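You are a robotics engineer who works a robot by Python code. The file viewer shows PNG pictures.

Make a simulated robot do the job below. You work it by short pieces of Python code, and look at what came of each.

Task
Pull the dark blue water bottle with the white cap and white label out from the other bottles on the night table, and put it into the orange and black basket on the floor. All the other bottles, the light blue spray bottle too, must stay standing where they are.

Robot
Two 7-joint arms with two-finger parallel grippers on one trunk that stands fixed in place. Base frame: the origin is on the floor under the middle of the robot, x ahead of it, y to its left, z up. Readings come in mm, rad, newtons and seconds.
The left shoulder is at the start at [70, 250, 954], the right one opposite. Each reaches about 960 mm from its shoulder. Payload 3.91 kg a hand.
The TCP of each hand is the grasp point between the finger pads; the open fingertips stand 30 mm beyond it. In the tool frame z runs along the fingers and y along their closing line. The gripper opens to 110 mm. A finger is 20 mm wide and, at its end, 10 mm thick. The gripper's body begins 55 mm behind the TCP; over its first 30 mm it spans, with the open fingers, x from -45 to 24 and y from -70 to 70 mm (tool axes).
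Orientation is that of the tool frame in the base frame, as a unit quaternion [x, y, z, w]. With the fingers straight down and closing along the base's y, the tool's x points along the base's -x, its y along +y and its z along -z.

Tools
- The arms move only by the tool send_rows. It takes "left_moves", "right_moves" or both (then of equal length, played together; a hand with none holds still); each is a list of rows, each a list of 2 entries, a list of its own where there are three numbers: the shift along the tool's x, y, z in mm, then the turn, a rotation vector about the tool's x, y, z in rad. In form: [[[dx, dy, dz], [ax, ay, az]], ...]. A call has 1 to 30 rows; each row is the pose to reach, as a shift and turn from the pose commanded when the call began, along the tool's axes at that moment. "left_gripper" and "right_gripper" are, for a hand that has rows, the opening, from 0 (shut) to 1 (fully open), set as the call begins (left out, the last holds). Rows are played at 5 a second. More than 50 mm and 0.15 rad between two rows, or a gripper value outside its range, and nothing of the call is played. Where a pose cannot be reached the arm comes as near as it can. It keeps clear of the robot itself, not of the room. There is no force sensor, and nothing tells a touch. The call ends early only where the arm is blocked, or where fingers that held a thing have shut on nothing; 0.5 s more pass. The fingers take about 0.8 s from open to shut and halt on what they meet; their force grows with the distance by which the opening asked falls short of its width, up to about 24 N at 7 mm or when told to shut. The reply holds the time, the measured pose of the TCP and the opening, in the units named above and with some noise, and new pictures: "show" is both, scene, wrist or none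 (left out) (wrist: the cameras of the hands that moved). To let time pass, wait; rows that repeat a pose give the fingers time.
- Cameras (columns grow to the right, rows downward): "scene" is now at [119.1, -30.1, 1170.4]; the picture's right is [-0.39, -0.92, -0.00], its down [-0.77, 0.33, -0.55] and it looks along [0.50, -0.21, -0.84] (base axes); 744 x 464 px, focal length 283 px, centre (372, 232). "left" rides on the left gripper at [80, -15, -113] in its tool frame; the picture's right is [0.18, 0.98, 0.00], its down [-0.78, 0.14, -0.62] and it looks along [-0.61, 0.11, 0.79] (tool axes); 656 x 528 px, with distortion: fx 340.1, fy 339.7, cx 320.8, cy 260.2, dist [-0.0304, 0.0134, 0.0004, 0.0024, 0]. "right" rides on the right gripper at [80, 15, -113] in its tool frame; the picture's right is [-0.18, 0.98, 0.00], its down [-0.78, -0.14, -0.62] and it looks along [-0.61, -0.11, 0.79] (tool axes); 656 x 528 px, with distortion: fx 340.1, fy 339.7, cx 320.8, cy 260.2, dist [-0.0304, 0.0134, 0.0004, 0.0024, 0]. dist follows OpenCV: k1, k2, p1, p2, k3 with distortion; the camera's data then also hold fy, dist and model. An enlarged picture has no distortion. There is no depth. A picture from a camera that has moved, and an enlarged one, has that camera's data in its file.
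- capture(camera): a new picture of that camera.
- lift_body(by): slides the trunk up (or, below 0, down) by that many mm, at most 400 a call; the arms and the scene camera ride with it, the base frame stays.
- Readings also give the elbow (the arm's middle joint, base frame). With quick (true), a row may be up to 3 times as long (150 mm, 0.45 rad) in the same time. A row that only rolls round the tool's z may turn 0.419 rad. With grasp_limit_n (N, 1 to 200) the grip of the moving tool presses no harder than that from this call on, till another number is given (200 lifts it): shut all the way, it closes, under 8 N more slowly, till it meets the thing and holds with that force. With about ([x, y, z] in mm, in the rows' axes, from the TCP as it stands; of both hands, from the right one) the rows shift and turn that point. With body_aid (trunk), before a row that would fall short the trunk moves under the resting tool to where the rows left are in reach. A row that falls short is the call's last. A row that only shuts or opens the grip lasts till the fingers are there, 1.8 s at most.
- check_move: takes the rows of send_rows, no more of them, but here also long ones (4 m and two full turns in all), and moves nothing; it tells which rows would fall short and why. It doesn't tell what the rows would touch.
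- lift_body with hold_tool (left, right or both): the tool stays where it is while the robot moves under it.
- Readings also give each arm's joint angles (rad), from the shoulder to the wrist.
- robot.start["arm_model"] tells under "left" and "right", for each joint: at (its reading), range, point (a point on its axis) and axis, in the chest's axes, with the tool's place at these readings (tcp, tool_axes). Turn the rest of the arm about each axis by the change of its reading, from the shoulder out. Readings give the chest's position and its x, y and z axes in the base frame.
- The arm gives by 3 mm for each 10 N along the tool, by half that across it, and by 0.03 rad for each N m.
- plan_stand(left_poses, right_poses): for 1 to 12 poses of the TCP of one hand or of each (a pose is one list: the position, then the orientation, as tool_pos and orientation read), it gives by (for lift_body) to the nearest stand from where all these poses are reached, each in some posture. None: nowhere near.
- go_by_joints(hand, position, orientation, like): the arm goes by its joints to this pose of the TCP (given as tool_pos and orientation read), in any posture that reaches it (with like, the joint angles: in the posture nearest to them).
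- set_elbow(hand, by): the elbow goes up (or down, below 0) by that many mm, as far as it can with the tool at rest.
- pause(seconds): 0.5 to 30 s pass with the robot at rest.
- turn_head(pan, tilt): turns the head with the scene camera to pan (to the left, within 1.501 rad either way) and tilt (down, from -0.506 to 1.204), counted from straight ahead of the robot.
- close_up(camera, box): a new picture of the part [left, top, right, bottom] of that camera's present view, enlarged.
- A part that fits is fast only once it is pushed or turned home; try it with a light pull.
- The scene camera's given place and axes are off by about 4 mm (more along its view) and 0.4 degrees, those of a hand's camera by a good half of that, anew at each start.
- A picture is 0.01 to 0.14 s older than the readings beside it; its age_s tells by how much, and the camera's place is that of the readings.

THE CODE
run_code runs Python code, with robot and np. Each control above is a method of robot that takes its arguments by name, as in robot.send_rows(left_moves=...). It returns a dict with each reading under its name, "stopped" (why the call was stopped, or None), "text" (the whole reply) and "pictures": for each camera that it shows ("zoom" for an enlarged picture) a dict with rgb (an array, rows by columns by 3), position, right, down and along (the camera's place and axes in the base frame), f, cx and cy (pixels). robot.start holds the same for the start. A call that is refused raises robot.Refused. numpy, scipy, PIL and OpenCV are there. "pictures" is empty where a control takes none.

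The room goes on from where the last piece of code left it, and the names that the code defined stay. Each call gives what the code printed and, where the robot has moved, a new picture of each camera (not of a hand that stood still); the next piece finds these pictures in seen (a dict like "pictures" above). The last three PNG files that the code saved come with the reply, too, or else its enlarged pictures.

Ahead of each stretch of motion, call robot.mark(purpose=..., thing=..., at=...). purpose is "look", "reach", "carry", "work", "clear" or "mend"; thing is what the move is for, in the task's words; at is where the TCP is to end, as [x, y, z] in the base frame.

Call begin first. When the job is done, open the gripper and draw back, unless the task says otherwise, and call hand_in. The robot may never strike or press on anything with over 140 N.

Request:
begin()

```text
The code runs in /workdir/runs/start0.
t: 0.0
left_tool_pos: [500.9, -7.5, 860.2]
left_orientation: [0.0, 1.0, 0.001, -0.001]
left_gripper_width: 109.9
left_joint angles: [1.401, 0.239, -1.114, 1.808, 1.496, -2.011, 1.515]
left_elbow: [459.7, 328.9, 896.4]
right_tool_pos: [444.5, -543.4, 912.3]
right_orientation: [-0.001, 1.0, 0.001, -0.002]
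right_gripper_width: 110.2
right_joint angles: [1.134, 1.473, -0.689, 1.85, 1.655, -2.009, 0.375]
right_elbow: [125.1, -648.3, 946.8]
trunk travel left (down, up): [-389.0, 551.0]
chest position: [2.4, -1.9, 953.9]
chest axes: [[1.0, 0.0, -0.0033], [0.0, 1.0, 0.0019], [0.0033, -0.0019, 1.0]]
head pan, tilt: [-0.405, 0.99]
at 0 s; pictures: scene, right, left
```

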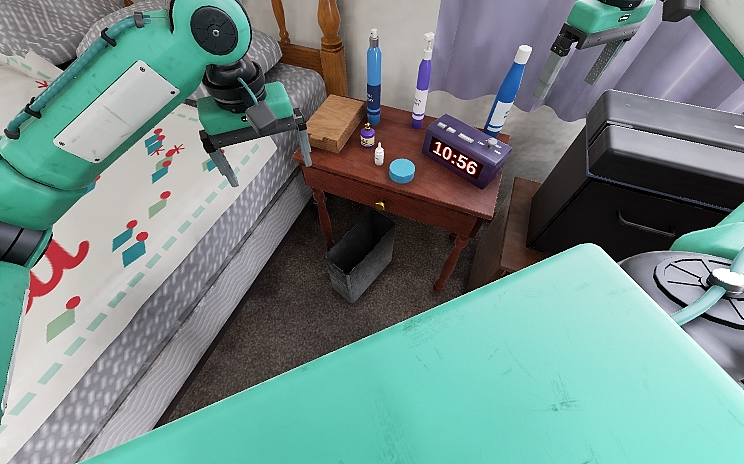

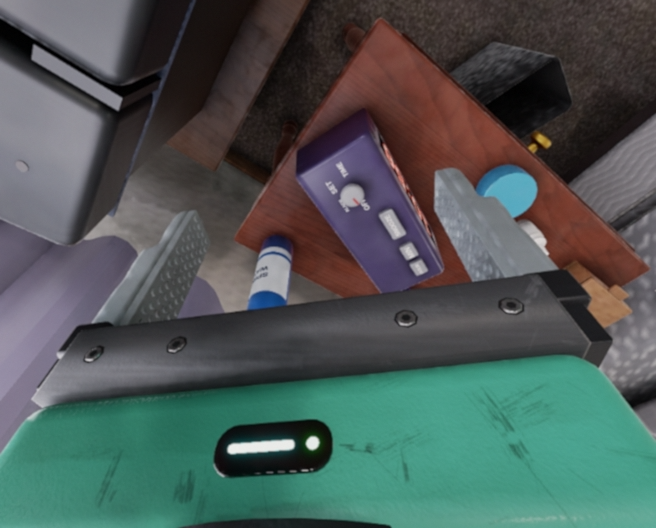

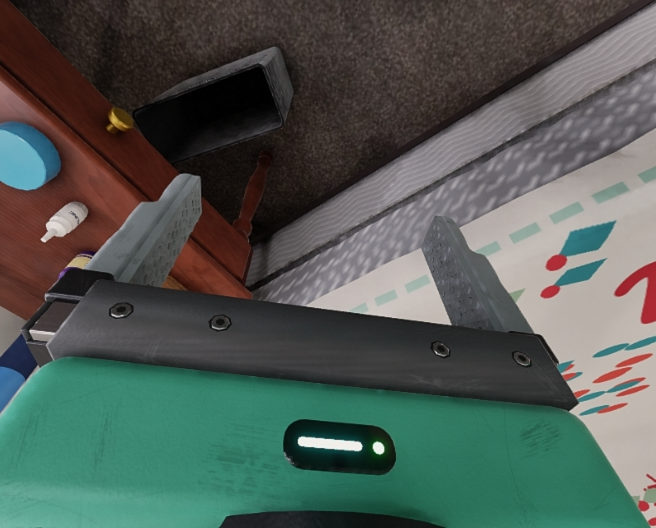

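```python
import json
print({k:(v if k!='pictures' else None) for k,v in robot.start.items()})
r=robot.close_up(camera='scene', box=[280,10,560,230])
from PIL import Image
Image.fromarray(r['pictures']['zoom']['rgb']).save('z1.png')
print({k:v for k,v in r['pictures']['zoom'].items() if k!='rgb'}, r['pictures']['zoom']['rgb'].shape)
z1=r['pictures']['zoom']
r=robot.close_up(camera='scene', box=[280,170,560,350])
Image.fromarray(r['pictures']['zoom']['rgb']).save('z2.png')
```

```text
{'stopped': None, 'text': 't: 0.0\nleft_tool_pos: [500.9, -7.5, 860.2]\nleft_orientation: [0.0, 1.0, 0.001, -0.001]\nleft_gripper_width: 109.9\nleft_joint angles: [1.401, 0.239, -1.114, 1.808, 1.496, -2.011, 1.515]\nleft_elbow: [459.7, 328.9, 896.4]\nright_tool_pos: [444.5, -543.4, 912.3]\nright_orientation: [-0.001, 1.0, 0.001, -0.002]\nright_gripper_width: 110.2\nright_joint angles: [1.134, 1.473, -0.689, 1.85, 1.655, -2.009, 0.375]\nright_elbow: [125.1, -648.3, 946.8]\ntrunk travel left (down, up): [-389.0, 551.0]\nchest position: [2.4, -1.9, 953.9]\nchest axes: [[1.0, 0.0, -0.0033], [0.0, 1.0, 0.0019], [0.0033, -0.0019, 1.0]]\nhead pan, tilt: [-0.405, 0.99]', 't': 0.0, 'left_tool_pos': [500.9, -7.5, 860.2], 'left_orientation': [0.0, 1.0, 0.001, -0.001], 'left_gripper_width': 109.9, 'left_joint angles': [1.401, 0.239, -1.114, 1.808, 1.496, -2.011, 1.515], 'left_elbow': [459.7, 328.9, 896.4], 'right_tool_pos': [444.5, -543.4, 912.3], 'right_orientation': [-0.001, 1.0, 0.001, -0.002], 'right_gripper_width': 110.2, 'right_joint angles': [1.134, 1.473, -0.689, 1.85, 1.655, -2.009, 0.375], 'right_elbow': [125.1, -648.3, 946.8], 'trunk travel left (down, up)': [-389.0, 551.0], 'chest position': [2.4, -1.9, 953.9], 'chest axes': [[1.0, 0.0, -0.0033], [0.0, 1.0, 0.0019], [0.0033, -0.0019, 1.0]],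 'head pan, tilt': [-0.405, 0.99], 'pictures': None, 'arm_model': {'left': {'at': [1.40098, 0.23894, -1.11335, 1.80868, 1.49645, -2.01132, 1.51495], 'range': [[-1.15192, 2.96706], [-0.40143, 2.56563], [-2.56563, 2.56563], [0.03491, 2.51327], [-2.86234, 2.86234], [-2.00713, 2.00713], [-3.00197, 3.00197]], 'point': [[66.8, 176.2, 0.2], [66.8, 251.8, 0.1], [181.8, 280.1, -19.3], [455.7, 328.9, -56.5], [481.5, 222.6, -7.0], [493.7, -4.4, 100.9], [494.0, -4.5, 45.9]], 'axis': [[0.0, -1.0, 0.0019], [0.1658, 0.0018, 0.9862], [-0.9582, -0.2363, 0.1615], [-0.0457, -0.4308, -0.9013], [-0.0488, 0.9021, -0.4287], [-0.9984, -0.0563, -0.0049], [-0.005, 0.0022, 1.0]], 'slides': [False, False, False, False, False, False, False], 'tcp': [494.7, -4.8, -89.1], 'tool_axes': [[-1.0, -0.0005, -0.005], [-0.0005, 1.0, -0.0022], [0.005, -0.0022, -1.0]]}, 'right': {'at': [1.13411, 1.47236, -0.68958, 1.84953, 1.65527, -2.00957, 0.37594], 'range': [[-1.15192, 2.96706], [-0.40143, 2.56563], [-2.56563, 2.56563], [0.03491, 2.51327], [-2.86234, 2.86234], [-2.00713, 2.00713], [-3.00197, 3.00197]], 'point': [[66.8, -172.6, 0.9], [66.8, -248.2, 1.0], [77.5, -367.7, -3.7], [120.4, -645.1, -6.1], [226.5, -624.2, 46.3], [437.7, -540.0, 154.0], [438.0, -540.2, 99.0]], 'axis': [[0.0, -1.0, 0.0019], [-0.4199, -0.0017, -0.9076], [0.0891, -0.9952, -0.0394], [-0.4296, -0.0741, 0.9], [0.8394, 0.3346, 0.4283], [0.3679, -0.9298, 0.0053], [0.0054, -0.0035, -1.0]], 'slides': [False, False, False, False, False, False, False], 'tcp': [438.7, -540.7, -36.0], 'tool_axes': [[-1.0, -0.0009, -0.0054], [-0.0009, 1.0, -0.0035], [0.0054, -0.0035, -1.0]]}}}
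{'position': array([ 119.1,  -30.1, 1170.4]), 'right': array([-3.942e-01, -9.190e-01, -4.000e-04]), 'down': array([-0.77  ,  0.3306, -0.5457]), 'along': array([ 0.5016, -0.2148, -0.838 ]), 'f': 596.8, 'cx': 270.8, 'cy': 468.2, 'age_s': 0.029} (464, 744, 3)
at 0 s; pictures: z1.png, z2.png
```

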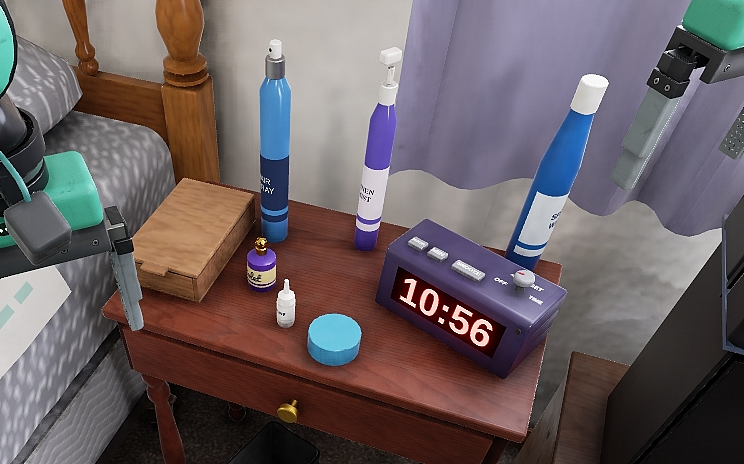

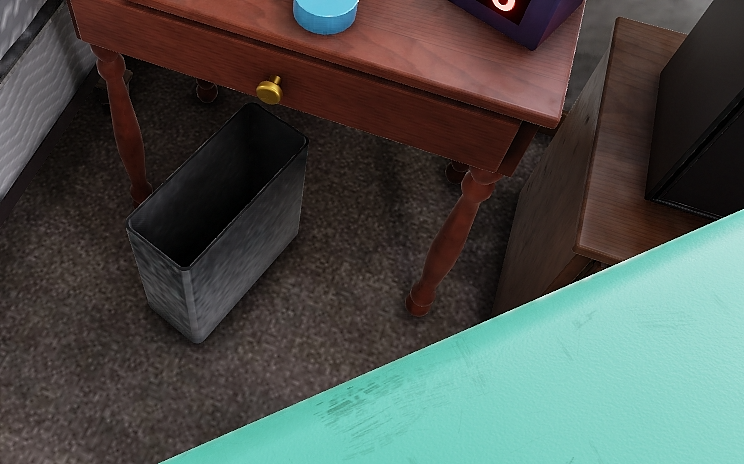

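```python
S0=robot.start['pictures']
robot.mark(purpose='look', thing='orange and black basket', at=robot.start['right_tool_pos'])
r=robot.turn_head(pan=-1.3, tilt=0.95)
print(r['text'])
S1=r['pictures']['scene']
print({k:v for k,v in S1.items() if k!='rgb'})
```

```text
t: 1.6
left_tool_pos: [500.9, -8.0, 860.4]
left_orientation: [0.0, 1.0, 0.001, -0.002]
left_gripper_width: 109.9
left_joint angles: [1.401, 0.237, -1.114, 1.806, 1.497, -2.012, 1.515]
left_elbow: [459.7, 328.9, 896.4]
right_tool_pos: [445.6, -544.8, 911.1]
right_orientation: [-0.001, 1.0, 0.002, -0.002]
right_gripper_width: 110.2
right_joint angles: [1.133, 1.473, -0.689, 1.848, 1.656, -2.009, 0.374]
right_elbow: [125.1, -648.3, 946.8]
trunk travel left (down, up): [-389.0, 551.0]
chest position: [2.4, -1.9, 953.9]
chest axes: [[1.0, 0.0, -0.0033], [0.0, 1.0, 0.0019], [0.0033, -0.0019, 1.0]]
head pan, tilt: [-1.3, 0.949]
{'position': array([  73.5,  -72.9, 1173.4]), 'right': array([-0.9635, -0.2677,  0.0027]), 'down': array([-0.2196,  0.7846, -0.5798]), 'along': array([ 0.1531, -0.5592, -0.8148]), 'f': 283.0, 'cx': 372.0, 'cy': 232.0, 'age_s': 0.034}
at 2 s; pictures: scene
```

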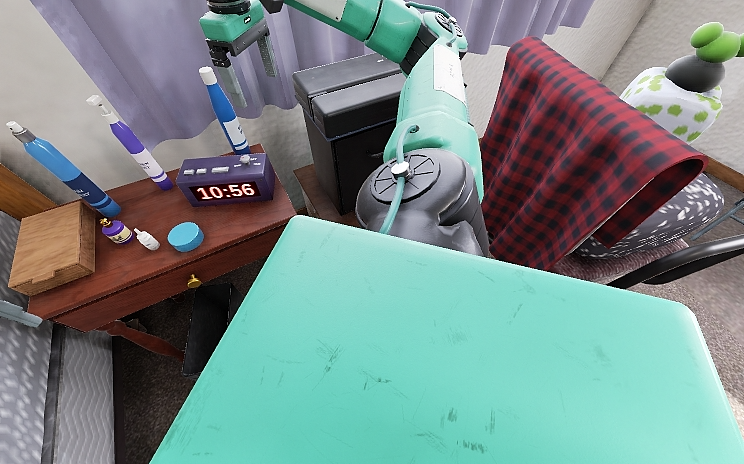

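```python
r=robot.turn_head(pan=1.0, tilt=0.95)
S2=r['pictures']['scene']
print({k:v for k,v in S2.items() if k!='rgb'})
```

```text
{'position': array([  93.6,   59.7, 1173.5]), 'right': array([ 0.841 , -0.5411, -0.0038]), 'down': array([-0.4419, -0.6827, -0.5819]), 'along': array([ 0.3123,  0.491 , -0.8133]), 'f': 283.0, 'cx': 372.0, 'cy': 232.0, 'age_s': 0.04}
at 4 s; pictures: scene
```

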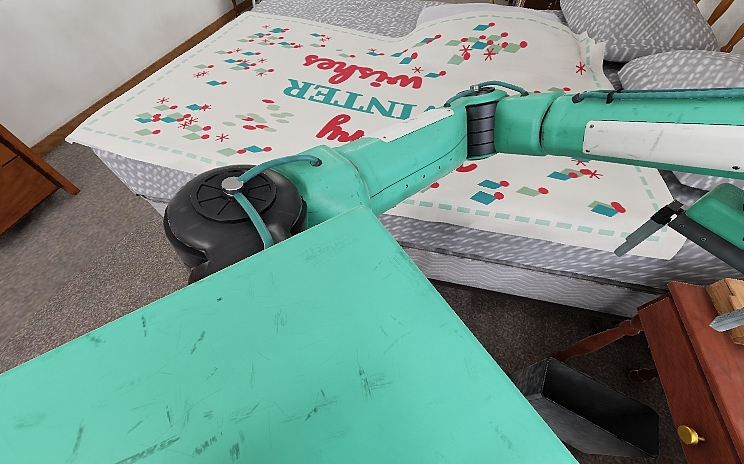

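```python
import cv2
from scipy.spatial.transform import Rotation as Rot
def proj(c,P):
    P=np.atleast_2d(np.array(P,float))-np.array(c['position'])
    x=P@np.array(c['right']); y=P@np.array(c['down']); z=P@np.array(c['along'])
    x=x/z;y=y/z
    if c.get('dist') is not None:
        k1,k2,p1,p2,k3=c['dist']; r2=x*x+y*y
        rad=1+k1*r2+k2*r2**2+k3*r2**3
        x,y=x*rad+2*p1*x*y+p2*(r2+2*x*x), y*rad+p1*(r2+2*y*y)+2*p2*x*y
    return np.stack([c['cx']+c['f']*x, c['cy']+c.get('fy',c['f'])*y],1), z
def ray(c,u,v):
    if c.get('dist') is not None:
        K=np.array([[c['f'],0,c['cx']],[0,c.get('fy',c['f']),c['cy']],[0,0,1]])
        x,y=cv2.undistortPoints(np.array([[[u,v]]],float),K,np.array(c['dist'],float))[0,0]
    else:
        x=(u-c['cx'])/c['f']; y=(v-c['cy'])/c.get('fy',c['f'])
    d=x*np.array(c['right'])+y*np.array(c['down'])+np.array(c['along'])
    return np.array(c['position'],float), d/np.linalg.norm(d)
def onz(c,u,v,z):
    o,d=ray(c,u,v); return o+d*(z-o[2])/d[2]
def tri(obs):
    A=np.zeros((3,3));b=np.zeros(3);R=[]
    for c,u,v in obs:
        o,d=ray(c,u,v);M=np.eye(3)-np.outer(d,d);A+=M;b+=M@o;R.append((M,o))
    p=np.linalg.solve(A,b)
    return p,[round(float(np.linalg.norm(M@(p-o))),1) for M,o in R]
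def topmap(c,z,xr=(-1000,1200),yr=(-1200,1200),s=4):
    xs=np.arange(xr[1],xr[0],-s);ys=np.arange(yr[1],yr[0],-s)
    X,Y=np.meshgrid(xs,ys,indexing='ij')
    uv,d=proj(c,np.stack([X.ravel(),Y.ravel(),np.full(X.size,z)],1))
    uv[d<=0]=-10
    im=cv2.remap(np.ascontiguousarray(c['rgb']),uv[:,0].reshape(X.shape).astype('f4'),uv[:,1].reshape(X.shape).astype('f4'),cv2.INTER_LINEAR)
    for x in range(-1000,1300,200):
        r_=int((xr[1]-x)/s); cv2.line(im,(0,r_),(im.shape[1],r_),(255,255,0) if x==0 else (90,90,90),1)
    for y in range(-1200,1300,200):
        c_=int((yr[1]-y)/s); cv2.line(im,(c_,0),(c_,im.shape[0]),(255,255,0) if y==0 else (90,90,90),1)
    return im
for k in S0: print(k,{a:b for a,b in S0[k].items() if a!='rgb'})
ims=[topmap(c,0) for c in (S0['scene'],S1,S2)]
Image.fromarray(np.hstack(ims)).save('floor.png')
ims=[topmap(c,0) for c in (S0['left'],S0['right'])]
Image.fromarray(np.hstack(ims)).save('floor2.png')
```

```text
scene {'position': array([ 119.1,  -30.1, 1170.4]), 'right': array([-3.942e-01, -9.190e-01, -4.000e-04]), 'down': array([-0.77  ,  0.3306, -0.5457]), 'along': array([ 0.5016, -0.2148, -0.838 ]), 'f': 283.0, 'cx': 372.0, 'cy': 232.0, 'age_s': 0.029}
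right {'position': array([ 363.5, -529.9, 1025.2]), 'right': array([ 1.780e-01,  9.841e-01, -2.000e-04]), 'down': array([ 0.7765, -0.1403,  0.6143]), 'along': array([ 0.6045, -0.1095, -0.7891]), 'f': 340.1, 'cx': 320.8, 'cy': 260.2, 'fy': 339.7, 'dist': array([-0.0304,  0.0134,  0.0004,  0.0024,  0.    ]), 'model': 'radial', 'age_s': 0.03}
left {'position': array([420.3, -21.1, 972.7]), 'right': array([-0.1784,  0.984 ,  0.0034]), 'down': array([0.7765, 0.1386, 0.6147]), 'along': array([ 0.6044,  0.1122, -0.7888]), 'f': 340.1, 'cx': 320.8, 'cy': 260.2, 'fy': 339.7, 'dist': array([-0.0304,  0.0134,  0.0004,  0.0024,  0.    ]), 'model': 'radial', 'age_s': 0.043}
at 4 s; pictures: floor.png, floor2.png
```

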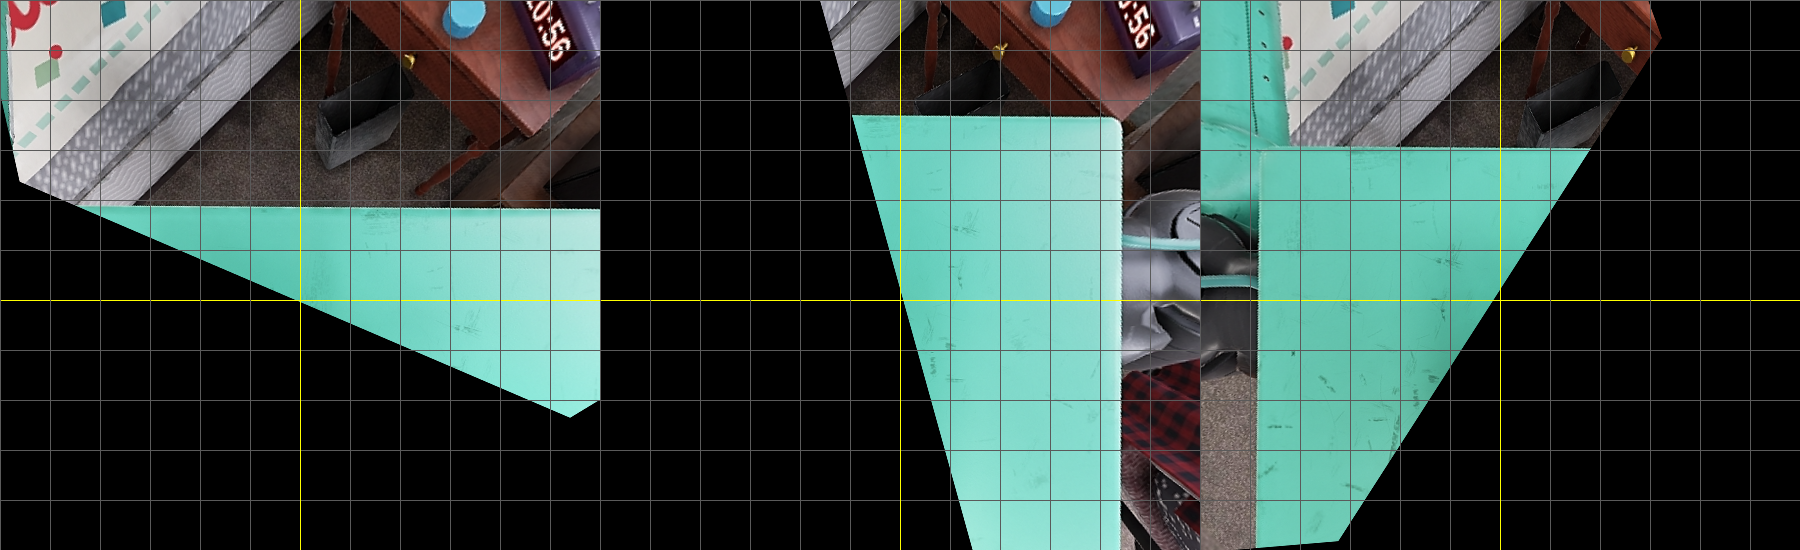

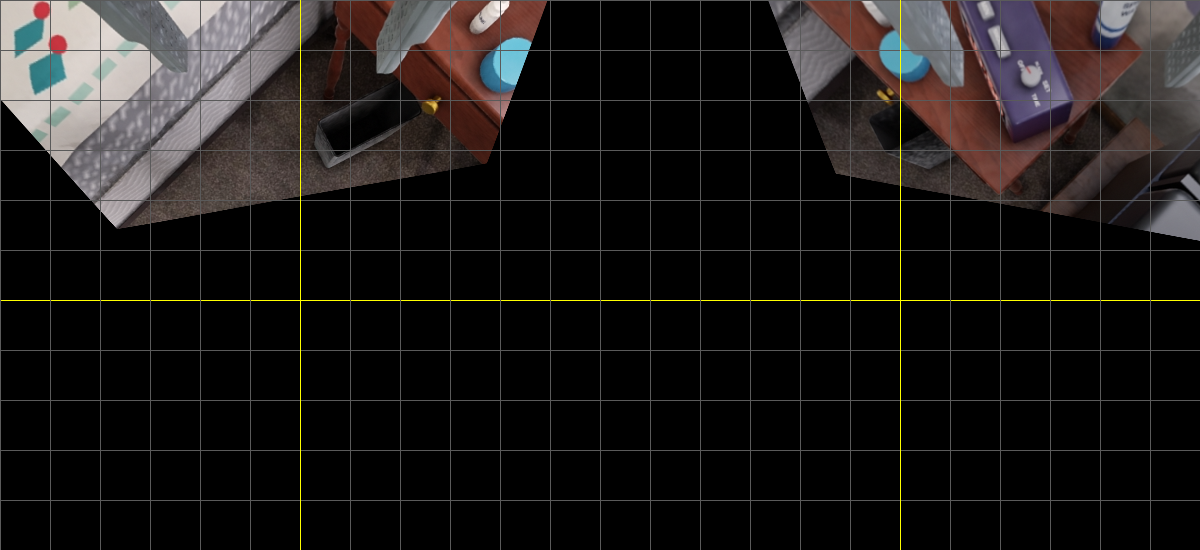

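```python
r=robot.turn_head(pan=-0.1, tilt=0.82)
S3=r['pictures']['scene']
print({k:v for k,v in S3.items() if k!='rgb'})
Image.fromarray(topmap(S3,0)).save('floor.png')
```

```text
{'position': array([ 134. ,  -10.2, 1183.3]), 'right': array([-0.0994, -0.995 , -0.0015]), 'down': array([-0.7298,  0.0739, -0.6797]), 'along': array([ 0.6764, -0.0665, -0.7335]), 'f': 283.0, 'cx': 372.0, 'cy': 232.0, 'age_s': 0.043}
at 6 s; pictures: scene, floor.png
```

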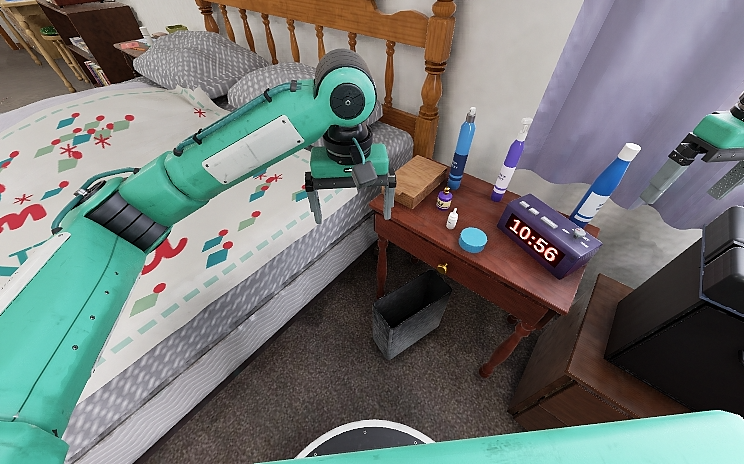

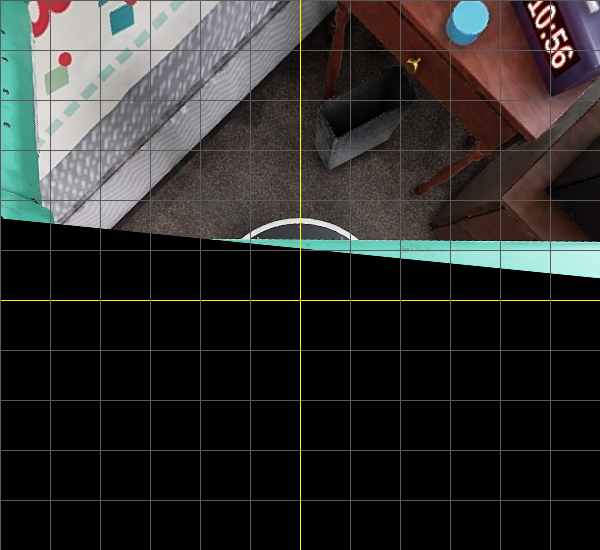

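```python
r=robot.close_up(camera='scene', box=[520,125,700,250]); Z3=r['pictures']['zoom']
Image.fromarray(Z3['rgb']).save('z1.png')
r=robot.close_up(camera='right', box=[200,190,360,320]); ZR=r['pictures']['zoom']
Image.fromarray(ZR['rgb']).save('z2.png')
print('cap',tri([(z1,595,81),(S1,206,69),(S3,633,146)]))
print('table corner FR',tri([(z1,526,435),(S3,567,312),(S0['right'],381,18)]))
print('table corner BR',tri([(z1,562,264),(S3,599,227),(S0['right'],235,238)]))
print('table corner FL',tri([(z1,103,309),(S3,370,204),(S0['right'],648,267),(S2,668,283)]))
```

```text
cap (array([ 654.54531678, -660.6945823 ,  841.61611915]), [0.8, 0.3, 0.6])
table corner FR (array([ 387.73270143, -472.90052601,  597.58896793]), [2.4, 0.5, 2.1])
table corner BR (array([ 623.46607636, -709.22882926,  600.17046223]), [2.8, 2.2, 0.6])
table corner FL (array([796.67691507, -66.94110537, 595.46477938]), [1.0, 2.5, 3.8, 4.2])
at 6 s; pictures: z1.png, z2.png
```

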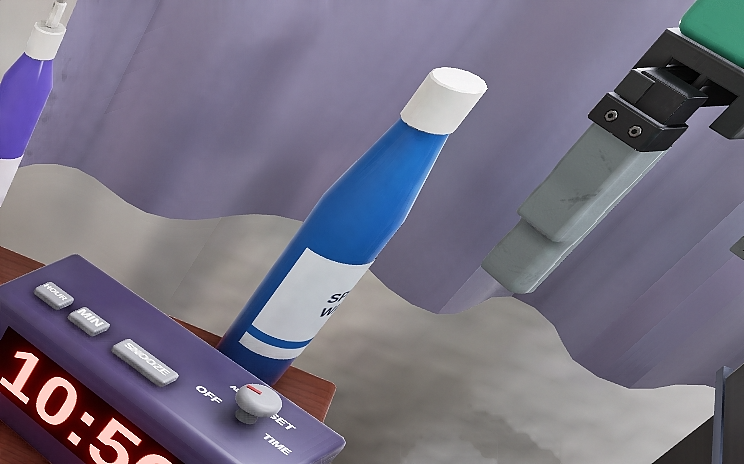

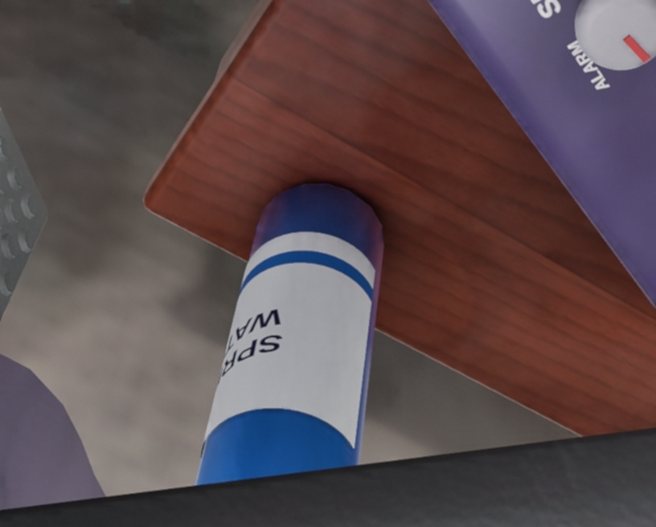

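```python
from scipy.optimize import least_squares
def dist_axis(c,u,v,xy):
    o,d=ray(c,u,v); dh=d[:2]/np.linalg.norm(d[:2]); w=np.array(xy)-o[:2]
    t=(w@dh)/np.linalg.norm(d[:2])
    return dh[0]*w[1]-dh[1]*w[0], o[2]+t*d[2]
sil=[(ZR,247,262),(ZR,377,285),(ZR,206,440),(ZR,360,450),(Z3,222,340),(Z3,293,362),(Z3,305,220),(Z3,402,228)]
f=lambda p:[abs(dist_axis(c,u,v,p[:2])[0])-p[2] for c,u,v in sil]
s=least_squares(f,[650,-655,25]);print(s.x,np.round(s.fun,1))
for c,u,v in sil+[(Z3,400,116),(Z3,453,131),(Z3,431,72),(Z3,487,90),(Z3,350,170),(Z3,425,180)]: print(u,v,np.round(dist_axis(c,u,v,s.x[:2]),1))
print('cap top',dist_axis(Z3,459,80,s.x[:2]),dist_axis(z1,595,81,s.x[:2]))
print('BR',tri([(ZR,143,205),(Z3,336,385)]))
print('base front',onz(ZR,322,183,598))
R0=S0['right']
print('clock knob',tri([(R0,352,197),(Z3,258,398)]))
print('clock top corner BR',tri([(R0,298,175),(Z3,345,438)]))
print('case corners',tri([(S0['scene'],609,90),(S1,293,73),(S3,704,229),(R0,72,243)]))
print('case corners2',tri([(S0['scene'],589,170),(S1,327,137)]))
print('low stand corner',tri([(S0['scene'],515,177),(S3,599,274),(S1,294,171),(R0,216,168)]))
print('low stand corner front',tri([(S0['scene'],499,266),(S3,567,371)]))
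print('purple top',tri([(z1,391,54),(S3,527,121),(S1,94,99)]))
print('spray top',tri([(z1,275,43),(S3,473,109),(S1,11,124)]))
Image.fromarray(S1['rgb']).resize((1488,928),Image.LANCZOS).save('s1.png')
Image.fromarray(R0['rgb']).resize((1312,1056),Image.LANCZOS).save('r0.png')
```

```text
[ 641.7383939  -646.99399546   23.38893425] [-0.2 -0.5 -0.5 -0.2 -0.2 -0.1  0.9  0.9]
247 262 [ 23.2 643.9]
377 285 [-22.9 644.4]
206 440 [ 22.9 732.1]
360 450 [-23.2 726.5]
222 340 [-23.2 616.6]
293 362 [ 23.2 625.9]
305 220 [-24.2 731.6]
402 228 [ 24.3 751.7]
400 116 [-14.6 818.1]
453 131 [ 13.3 820.1]
431 72 [-15.  848.4]
487 90 [ 14.2 848.6]
350 170 [-19.7 775.1]
425 180 [ 17.7 786.2]
cap top (np.float64(-0.5275580077591258), np.float64(848.9697237459123)) (np.float64(-0.1919049438312186), np.float64(848.7894027034713))
BR (array([ 628.79472188, -716.90706148,  593.94866915]), [3.6, 3.6])
base front [ 632.7189572  -645.74946392  598.        ]
clock knob (array([ 529.25970658, -528.06260658,  705.32379324]), [2.6, 2.6])
clock top corner BR (array([ 504.64720211, -580.46487926,  687.35420629]), [1.0, 1.0])
case corners (array([ 472.62431525, -748.56667921,  797.79586616]), [18.0, 16.2, 43.9, 11.2])
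case corners2 (array([ 328.07992456, -594.60450627,  759.85361111]), [1.4, 1.4])
low stand corner (array([ 561.80914261, -756.3220422 ,  453.21310789]), [1.5, 1.0, 1.9, 3.3])
low stand corner front (array([ 297.68335369, -481.03700746,  478.65502408]), [1.3, 1.3])
purple top (array([ 762.56305558, -453.57061177,  860.73876331]), [0.6, 1.1, 0.5])
spray top (array([ 827.48155982, -338.84068325,  866.26250786]), [0.4, 0.5, 0.1])
at 6 s; pictures: s1.png, r0.png
```

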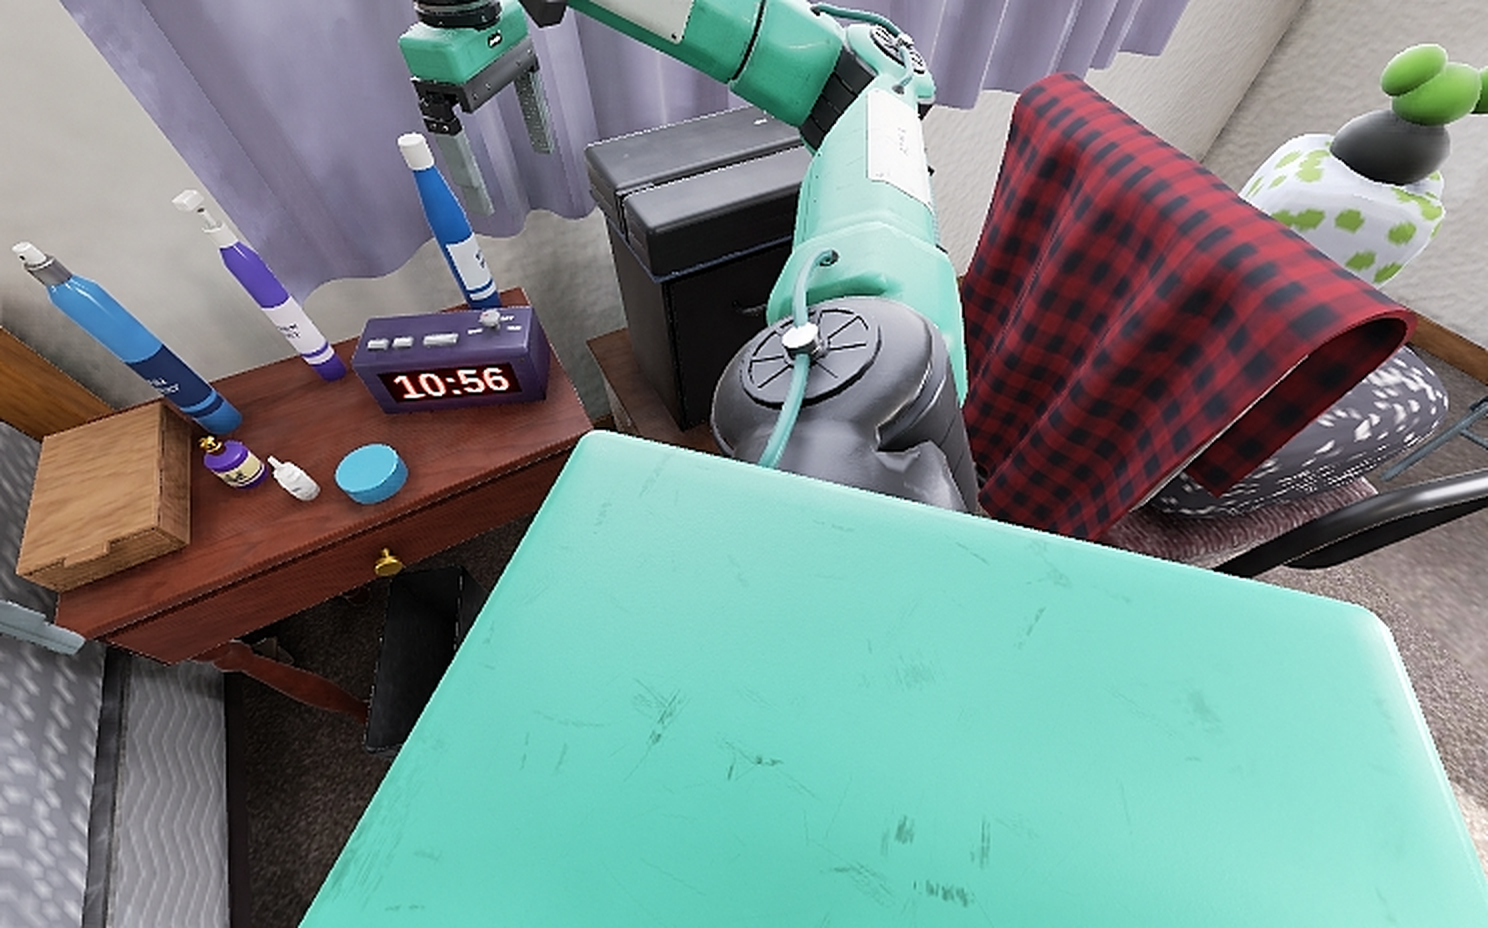

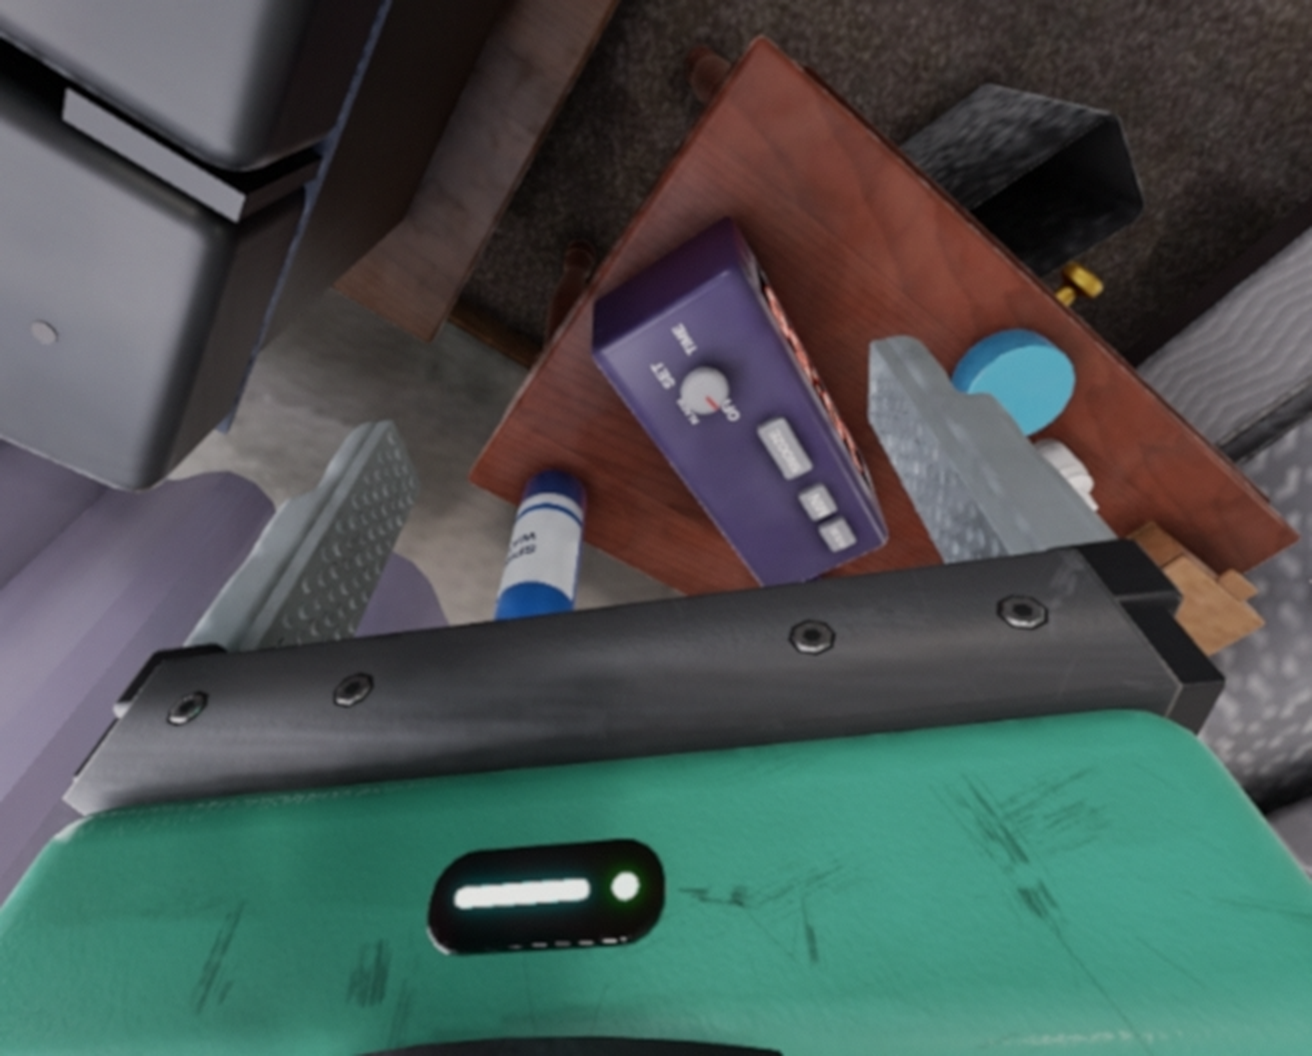

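```python
from scipy.spatial.transform import Slerp
last=r if 'left_tool_pos' in r else robot.start
CMD={h:(np.array(robot.start[h+'_tool_pos']),Rot.from_quat(robot.start[h+'_orientation'])) for h in ('left','right')}
def to_rows(h,poses):
    p0,R0_=CMD[h]
    return [[R0_.inv().apply(np.array(p)-p0).tolist(),(R0_.inv()*R).as_rotvec().tolist()] for p,R in poses]
def play(h,poses,**kw):
    r=robot.send_rows(**{h+'_moves':to_rows(h,poses)},**kw)
    if r['stopped'] is None: CMD[h]=(np.array(poses[-1][0],float),poses[-1][1])
    else: CMD[h]=(np.array(r[h+'_tool_pos']),Rot.from_quat(r[h+'_orientation']))
    global last; last=r
    print(r['stopped']); print(r['text'])
    return r
p0,Rl=CMD['left']
wc=p0+Rl.apply([0,0,-190])
poses=[]
for a in np.linspace(0,0.70,7)[1:]:
    Q=Rot.from_rotvec([0,a,0]); poses.append((wc+Q.apply(p0-wc),Q*Rl))
print(poses[-1][0],poses[-1][1].as_matrix()[:,2])
print(robot.check_move(left_moves=to_rows('left',poses))['text'])
```

```text
[378.58848882  -7.5        905.12460793] [-0.64574479  0.002      -0.7635507 ]
every row is in reach
at 6 s; pictures: scene
```

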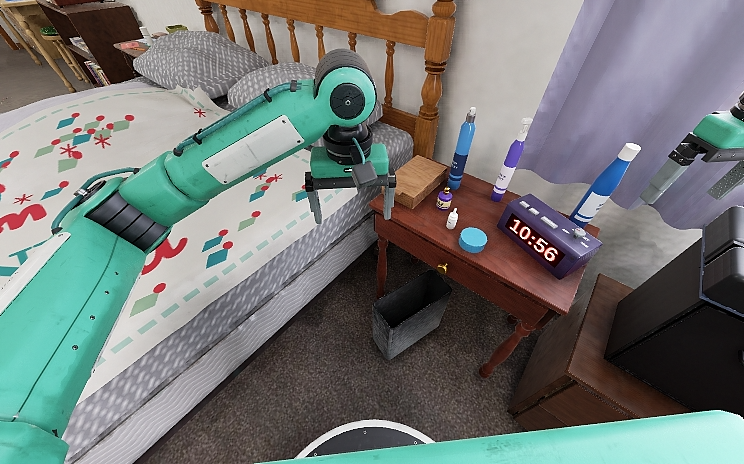

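```python
robot.mark(purpose='look', thing='orange and black basket', at=poses[-1][0].round().tolist())
r=play('left',poses)
```

```text
None
t: 8.0
left_tool_pos: [379.1, -6.3, 905.2]
left_orientation: [0.001, 0.939, 0.002, -0.345]
left_gripper_width: 109.9
left_joint angles: [1.553, 0.298, -1.286, 1.808, 2.347, -1.82, 1.709]
left_elbow: [456.9, 349.3, 950.2]
right_tool_pos: [445.7, -544.4, 911.1]
right_orientation: [-0.001, 1.0, 0.002, -0.002]
right_gripper_width: 110.2
right_joint angles: [1.131, 1.468, -0.679, 1.845, 1.655, -2.019, 0.377]
right_elbow: [128.1, -649.0, 943.0]
left joints allow a turn about the tool's z of: [4.887, -1.92]
trunk travel left (down, up): [-389.0, 551.0]
chest position: [2.3, -0.6, 950.4]
chest axes: [[1.0, 0.0, -0.0033], [0.0, 1.0, 0.0018], [0.0033, -0.0018, 1.0]]
head pan, tilt: [-0.099, 0.82]
at 8 s; pictures: scene, left
```

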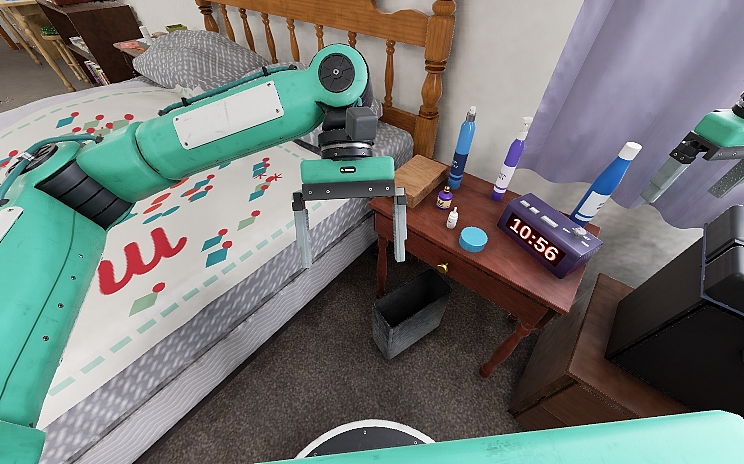

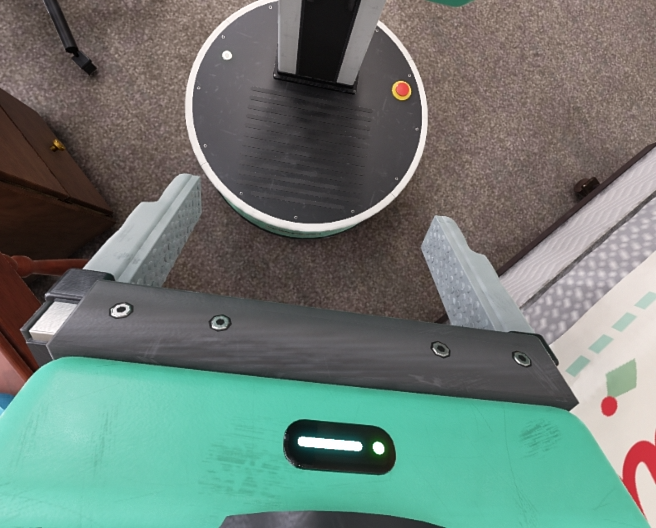

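```python
L1=seen['left']; S4=seen['scene']
Image.fromarray(topmap(L1,0)).save('floor.png')
r=robot.close_up(camera='scene', box=[340,255,520,370]); ZB=r['pictures']['zoom']
g=lambda a,gm=0.55:(255*(a/255.)**gm).astype('u1')
Image.fromarray(g(ZB['rgb'])).resize((1488,928),Image.LANCZOS).save('z1.png')
Image.fromarray(g(S0['left']['rgb'][0:300,60:400])).resize((1360,1200),Image.LANCZOS).save('z2.png')
```

```text
at 8 s; pictures: floor.png, z1.png, z2.png
```

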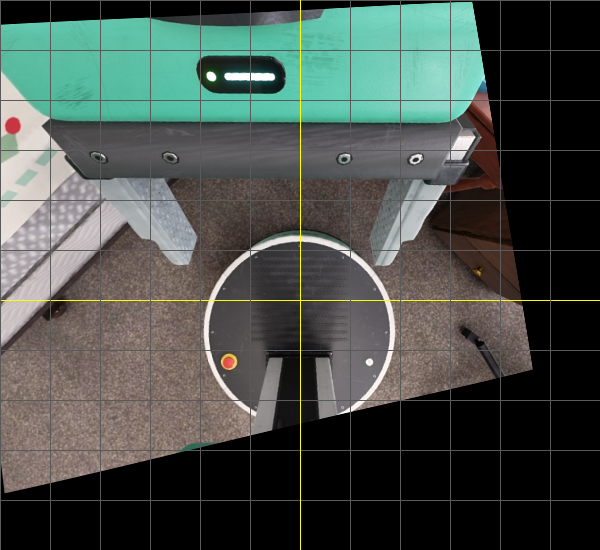

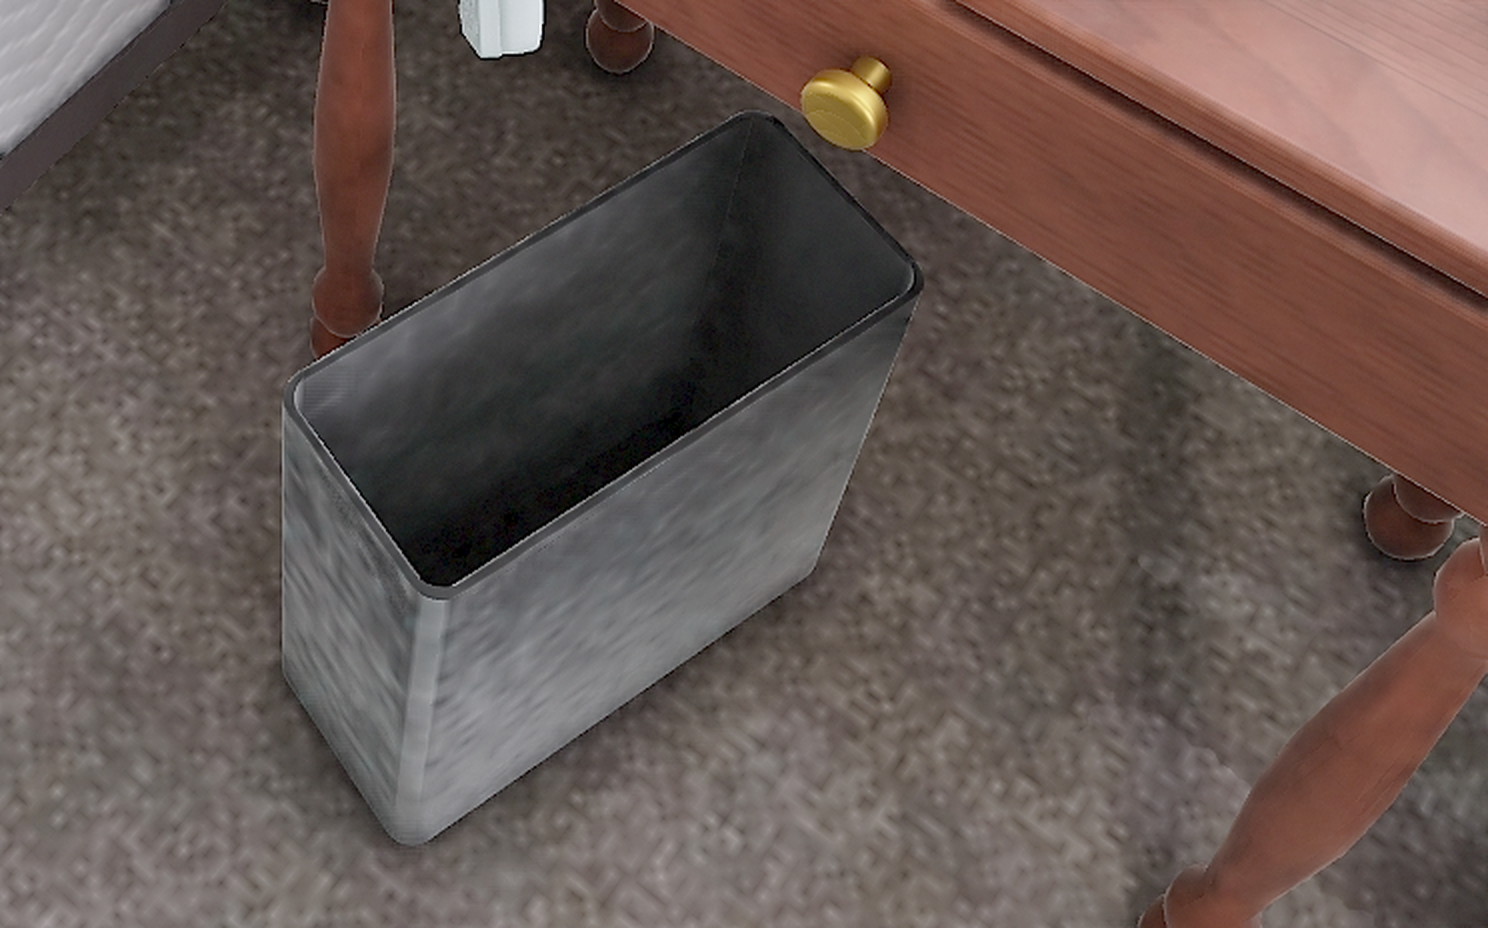

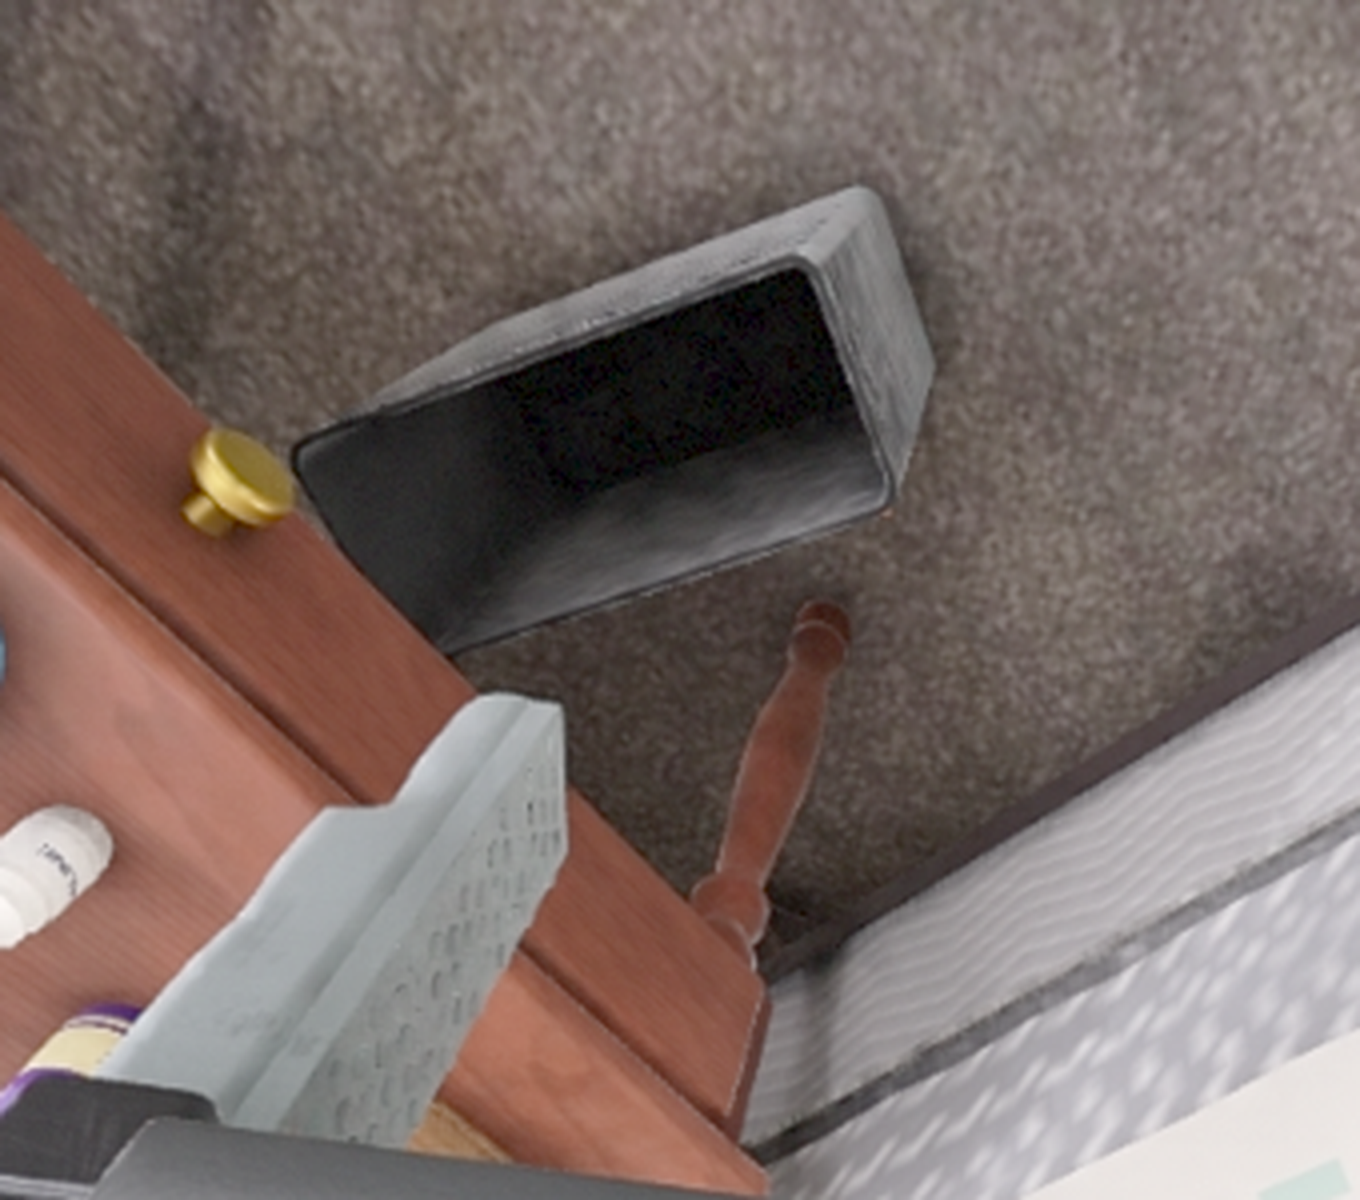

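```python
L0=S0['left']
near=tri([(ZB,218,299),(L0,262.5,63.5),(R0,559,56)]);print('near',near)
left=tri([(ZB,142,194),(L0,283,126.5),(R0,571,103)]);print('left',left)
right=tri([(ZB,461,140),(L0,132.5,112)]);print('right',right)
zr=np.mean([near[0][2],left[0][2],right[0][2]])
for n,(u,v) in dict(near=(218,299),left=(142,194),right=(461,140),far=(378,56)).items(): print(n,onz(ZB,u,v,zr).round())
for n,(u,v) in dict(near=(206,422),left=(141,335),right=(407,287)).items(): print('foot',n,onz(ZB,u,v,0).round())
print('foot near L0',onz(L0,276,46,0).round(), onz(L0,293,92,0).round())
print('knob',tri([(ZB,421,56),(L0,121,118),(R0,543,139)]))
print('leg FL',onz(L0,266,154,10).round())
print('apron low edge', [onz(ZB,u,v,z).round() for z in (480,500) for u,v in ((310,0),(740,262))])
print('apron low edge L0', [onz(L0,u,v,z).round() for z in (480,500) for u,v in ((60,53),(250,245))])
print('base ring',tri([(S4,366,420),(L1,294,233)]))
print('bed edge',[onz(S4,u,v,600).round() for u,v in ((85,392),(303,215))])
print('bed frame',[onz(S4,u,v,150).round() for u,v in ((135,463),(375,245))])
r=robot.close_up(camera='scene', box=[0,0,190,120]); Image.fromarray(g(r['pictures']['zoom']['rgb'],0.8)).save('z1.png')
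Image.fromarray(S2['rgb']).resize((1488,928),Image.LANCZOS).save('z2.png')
```

```text
near (array([ 524.5078094 , -107.58575802,  290.56362321]), [6.4, 4.5, 2.2])
left (array([624.21447127, -58.26327459, 285.66951622]), [3.6, 7.0, 4.7])
right (array([ 665.65324878, -363.95585811,  251.0990286 ]), [1.0, 1.0])
near [ 526. -114.  276.]
left [627. -62. 276.]
right [ 652. -356.  276.]
far [ 751. -303.  276.]
foot near [ 522. -115.    0.]
foot left [615. -60.   0.]
foot right [ 639. -350.    0.]
foot near L0 [ 530. -110.    0.] [626. -55.   0.]
knob (array([ 576.2688701 , -245.95430331,  534.28906819]), [5.2, 3.2, 2.3])
leg FL [ 802. -110.   10.]
apron low edge [array([ 669., -197.,  480.]), array([ 428., -431.,  480.]), array([ 654., -192.,  500.]), array([ 420., -419.,  500.])]
apron low edge L0 [array([ 529., -335.,  480.]), array([786., -81., 480.]), array([ 525., -322.,  500.]), array([771., -79., 500.])]
base ring (array([293.4856744 ,  -2.7122432 , 208.03195096]), [4.4, 4.4])
bed edge [array([324., 502., 600.]), array([759., 134., 600.])]
bed frame [array([265., 652., 150.]), array([ 999., -110.,  150.])]
at 8 s; pictures: z1.png, z2.png
```

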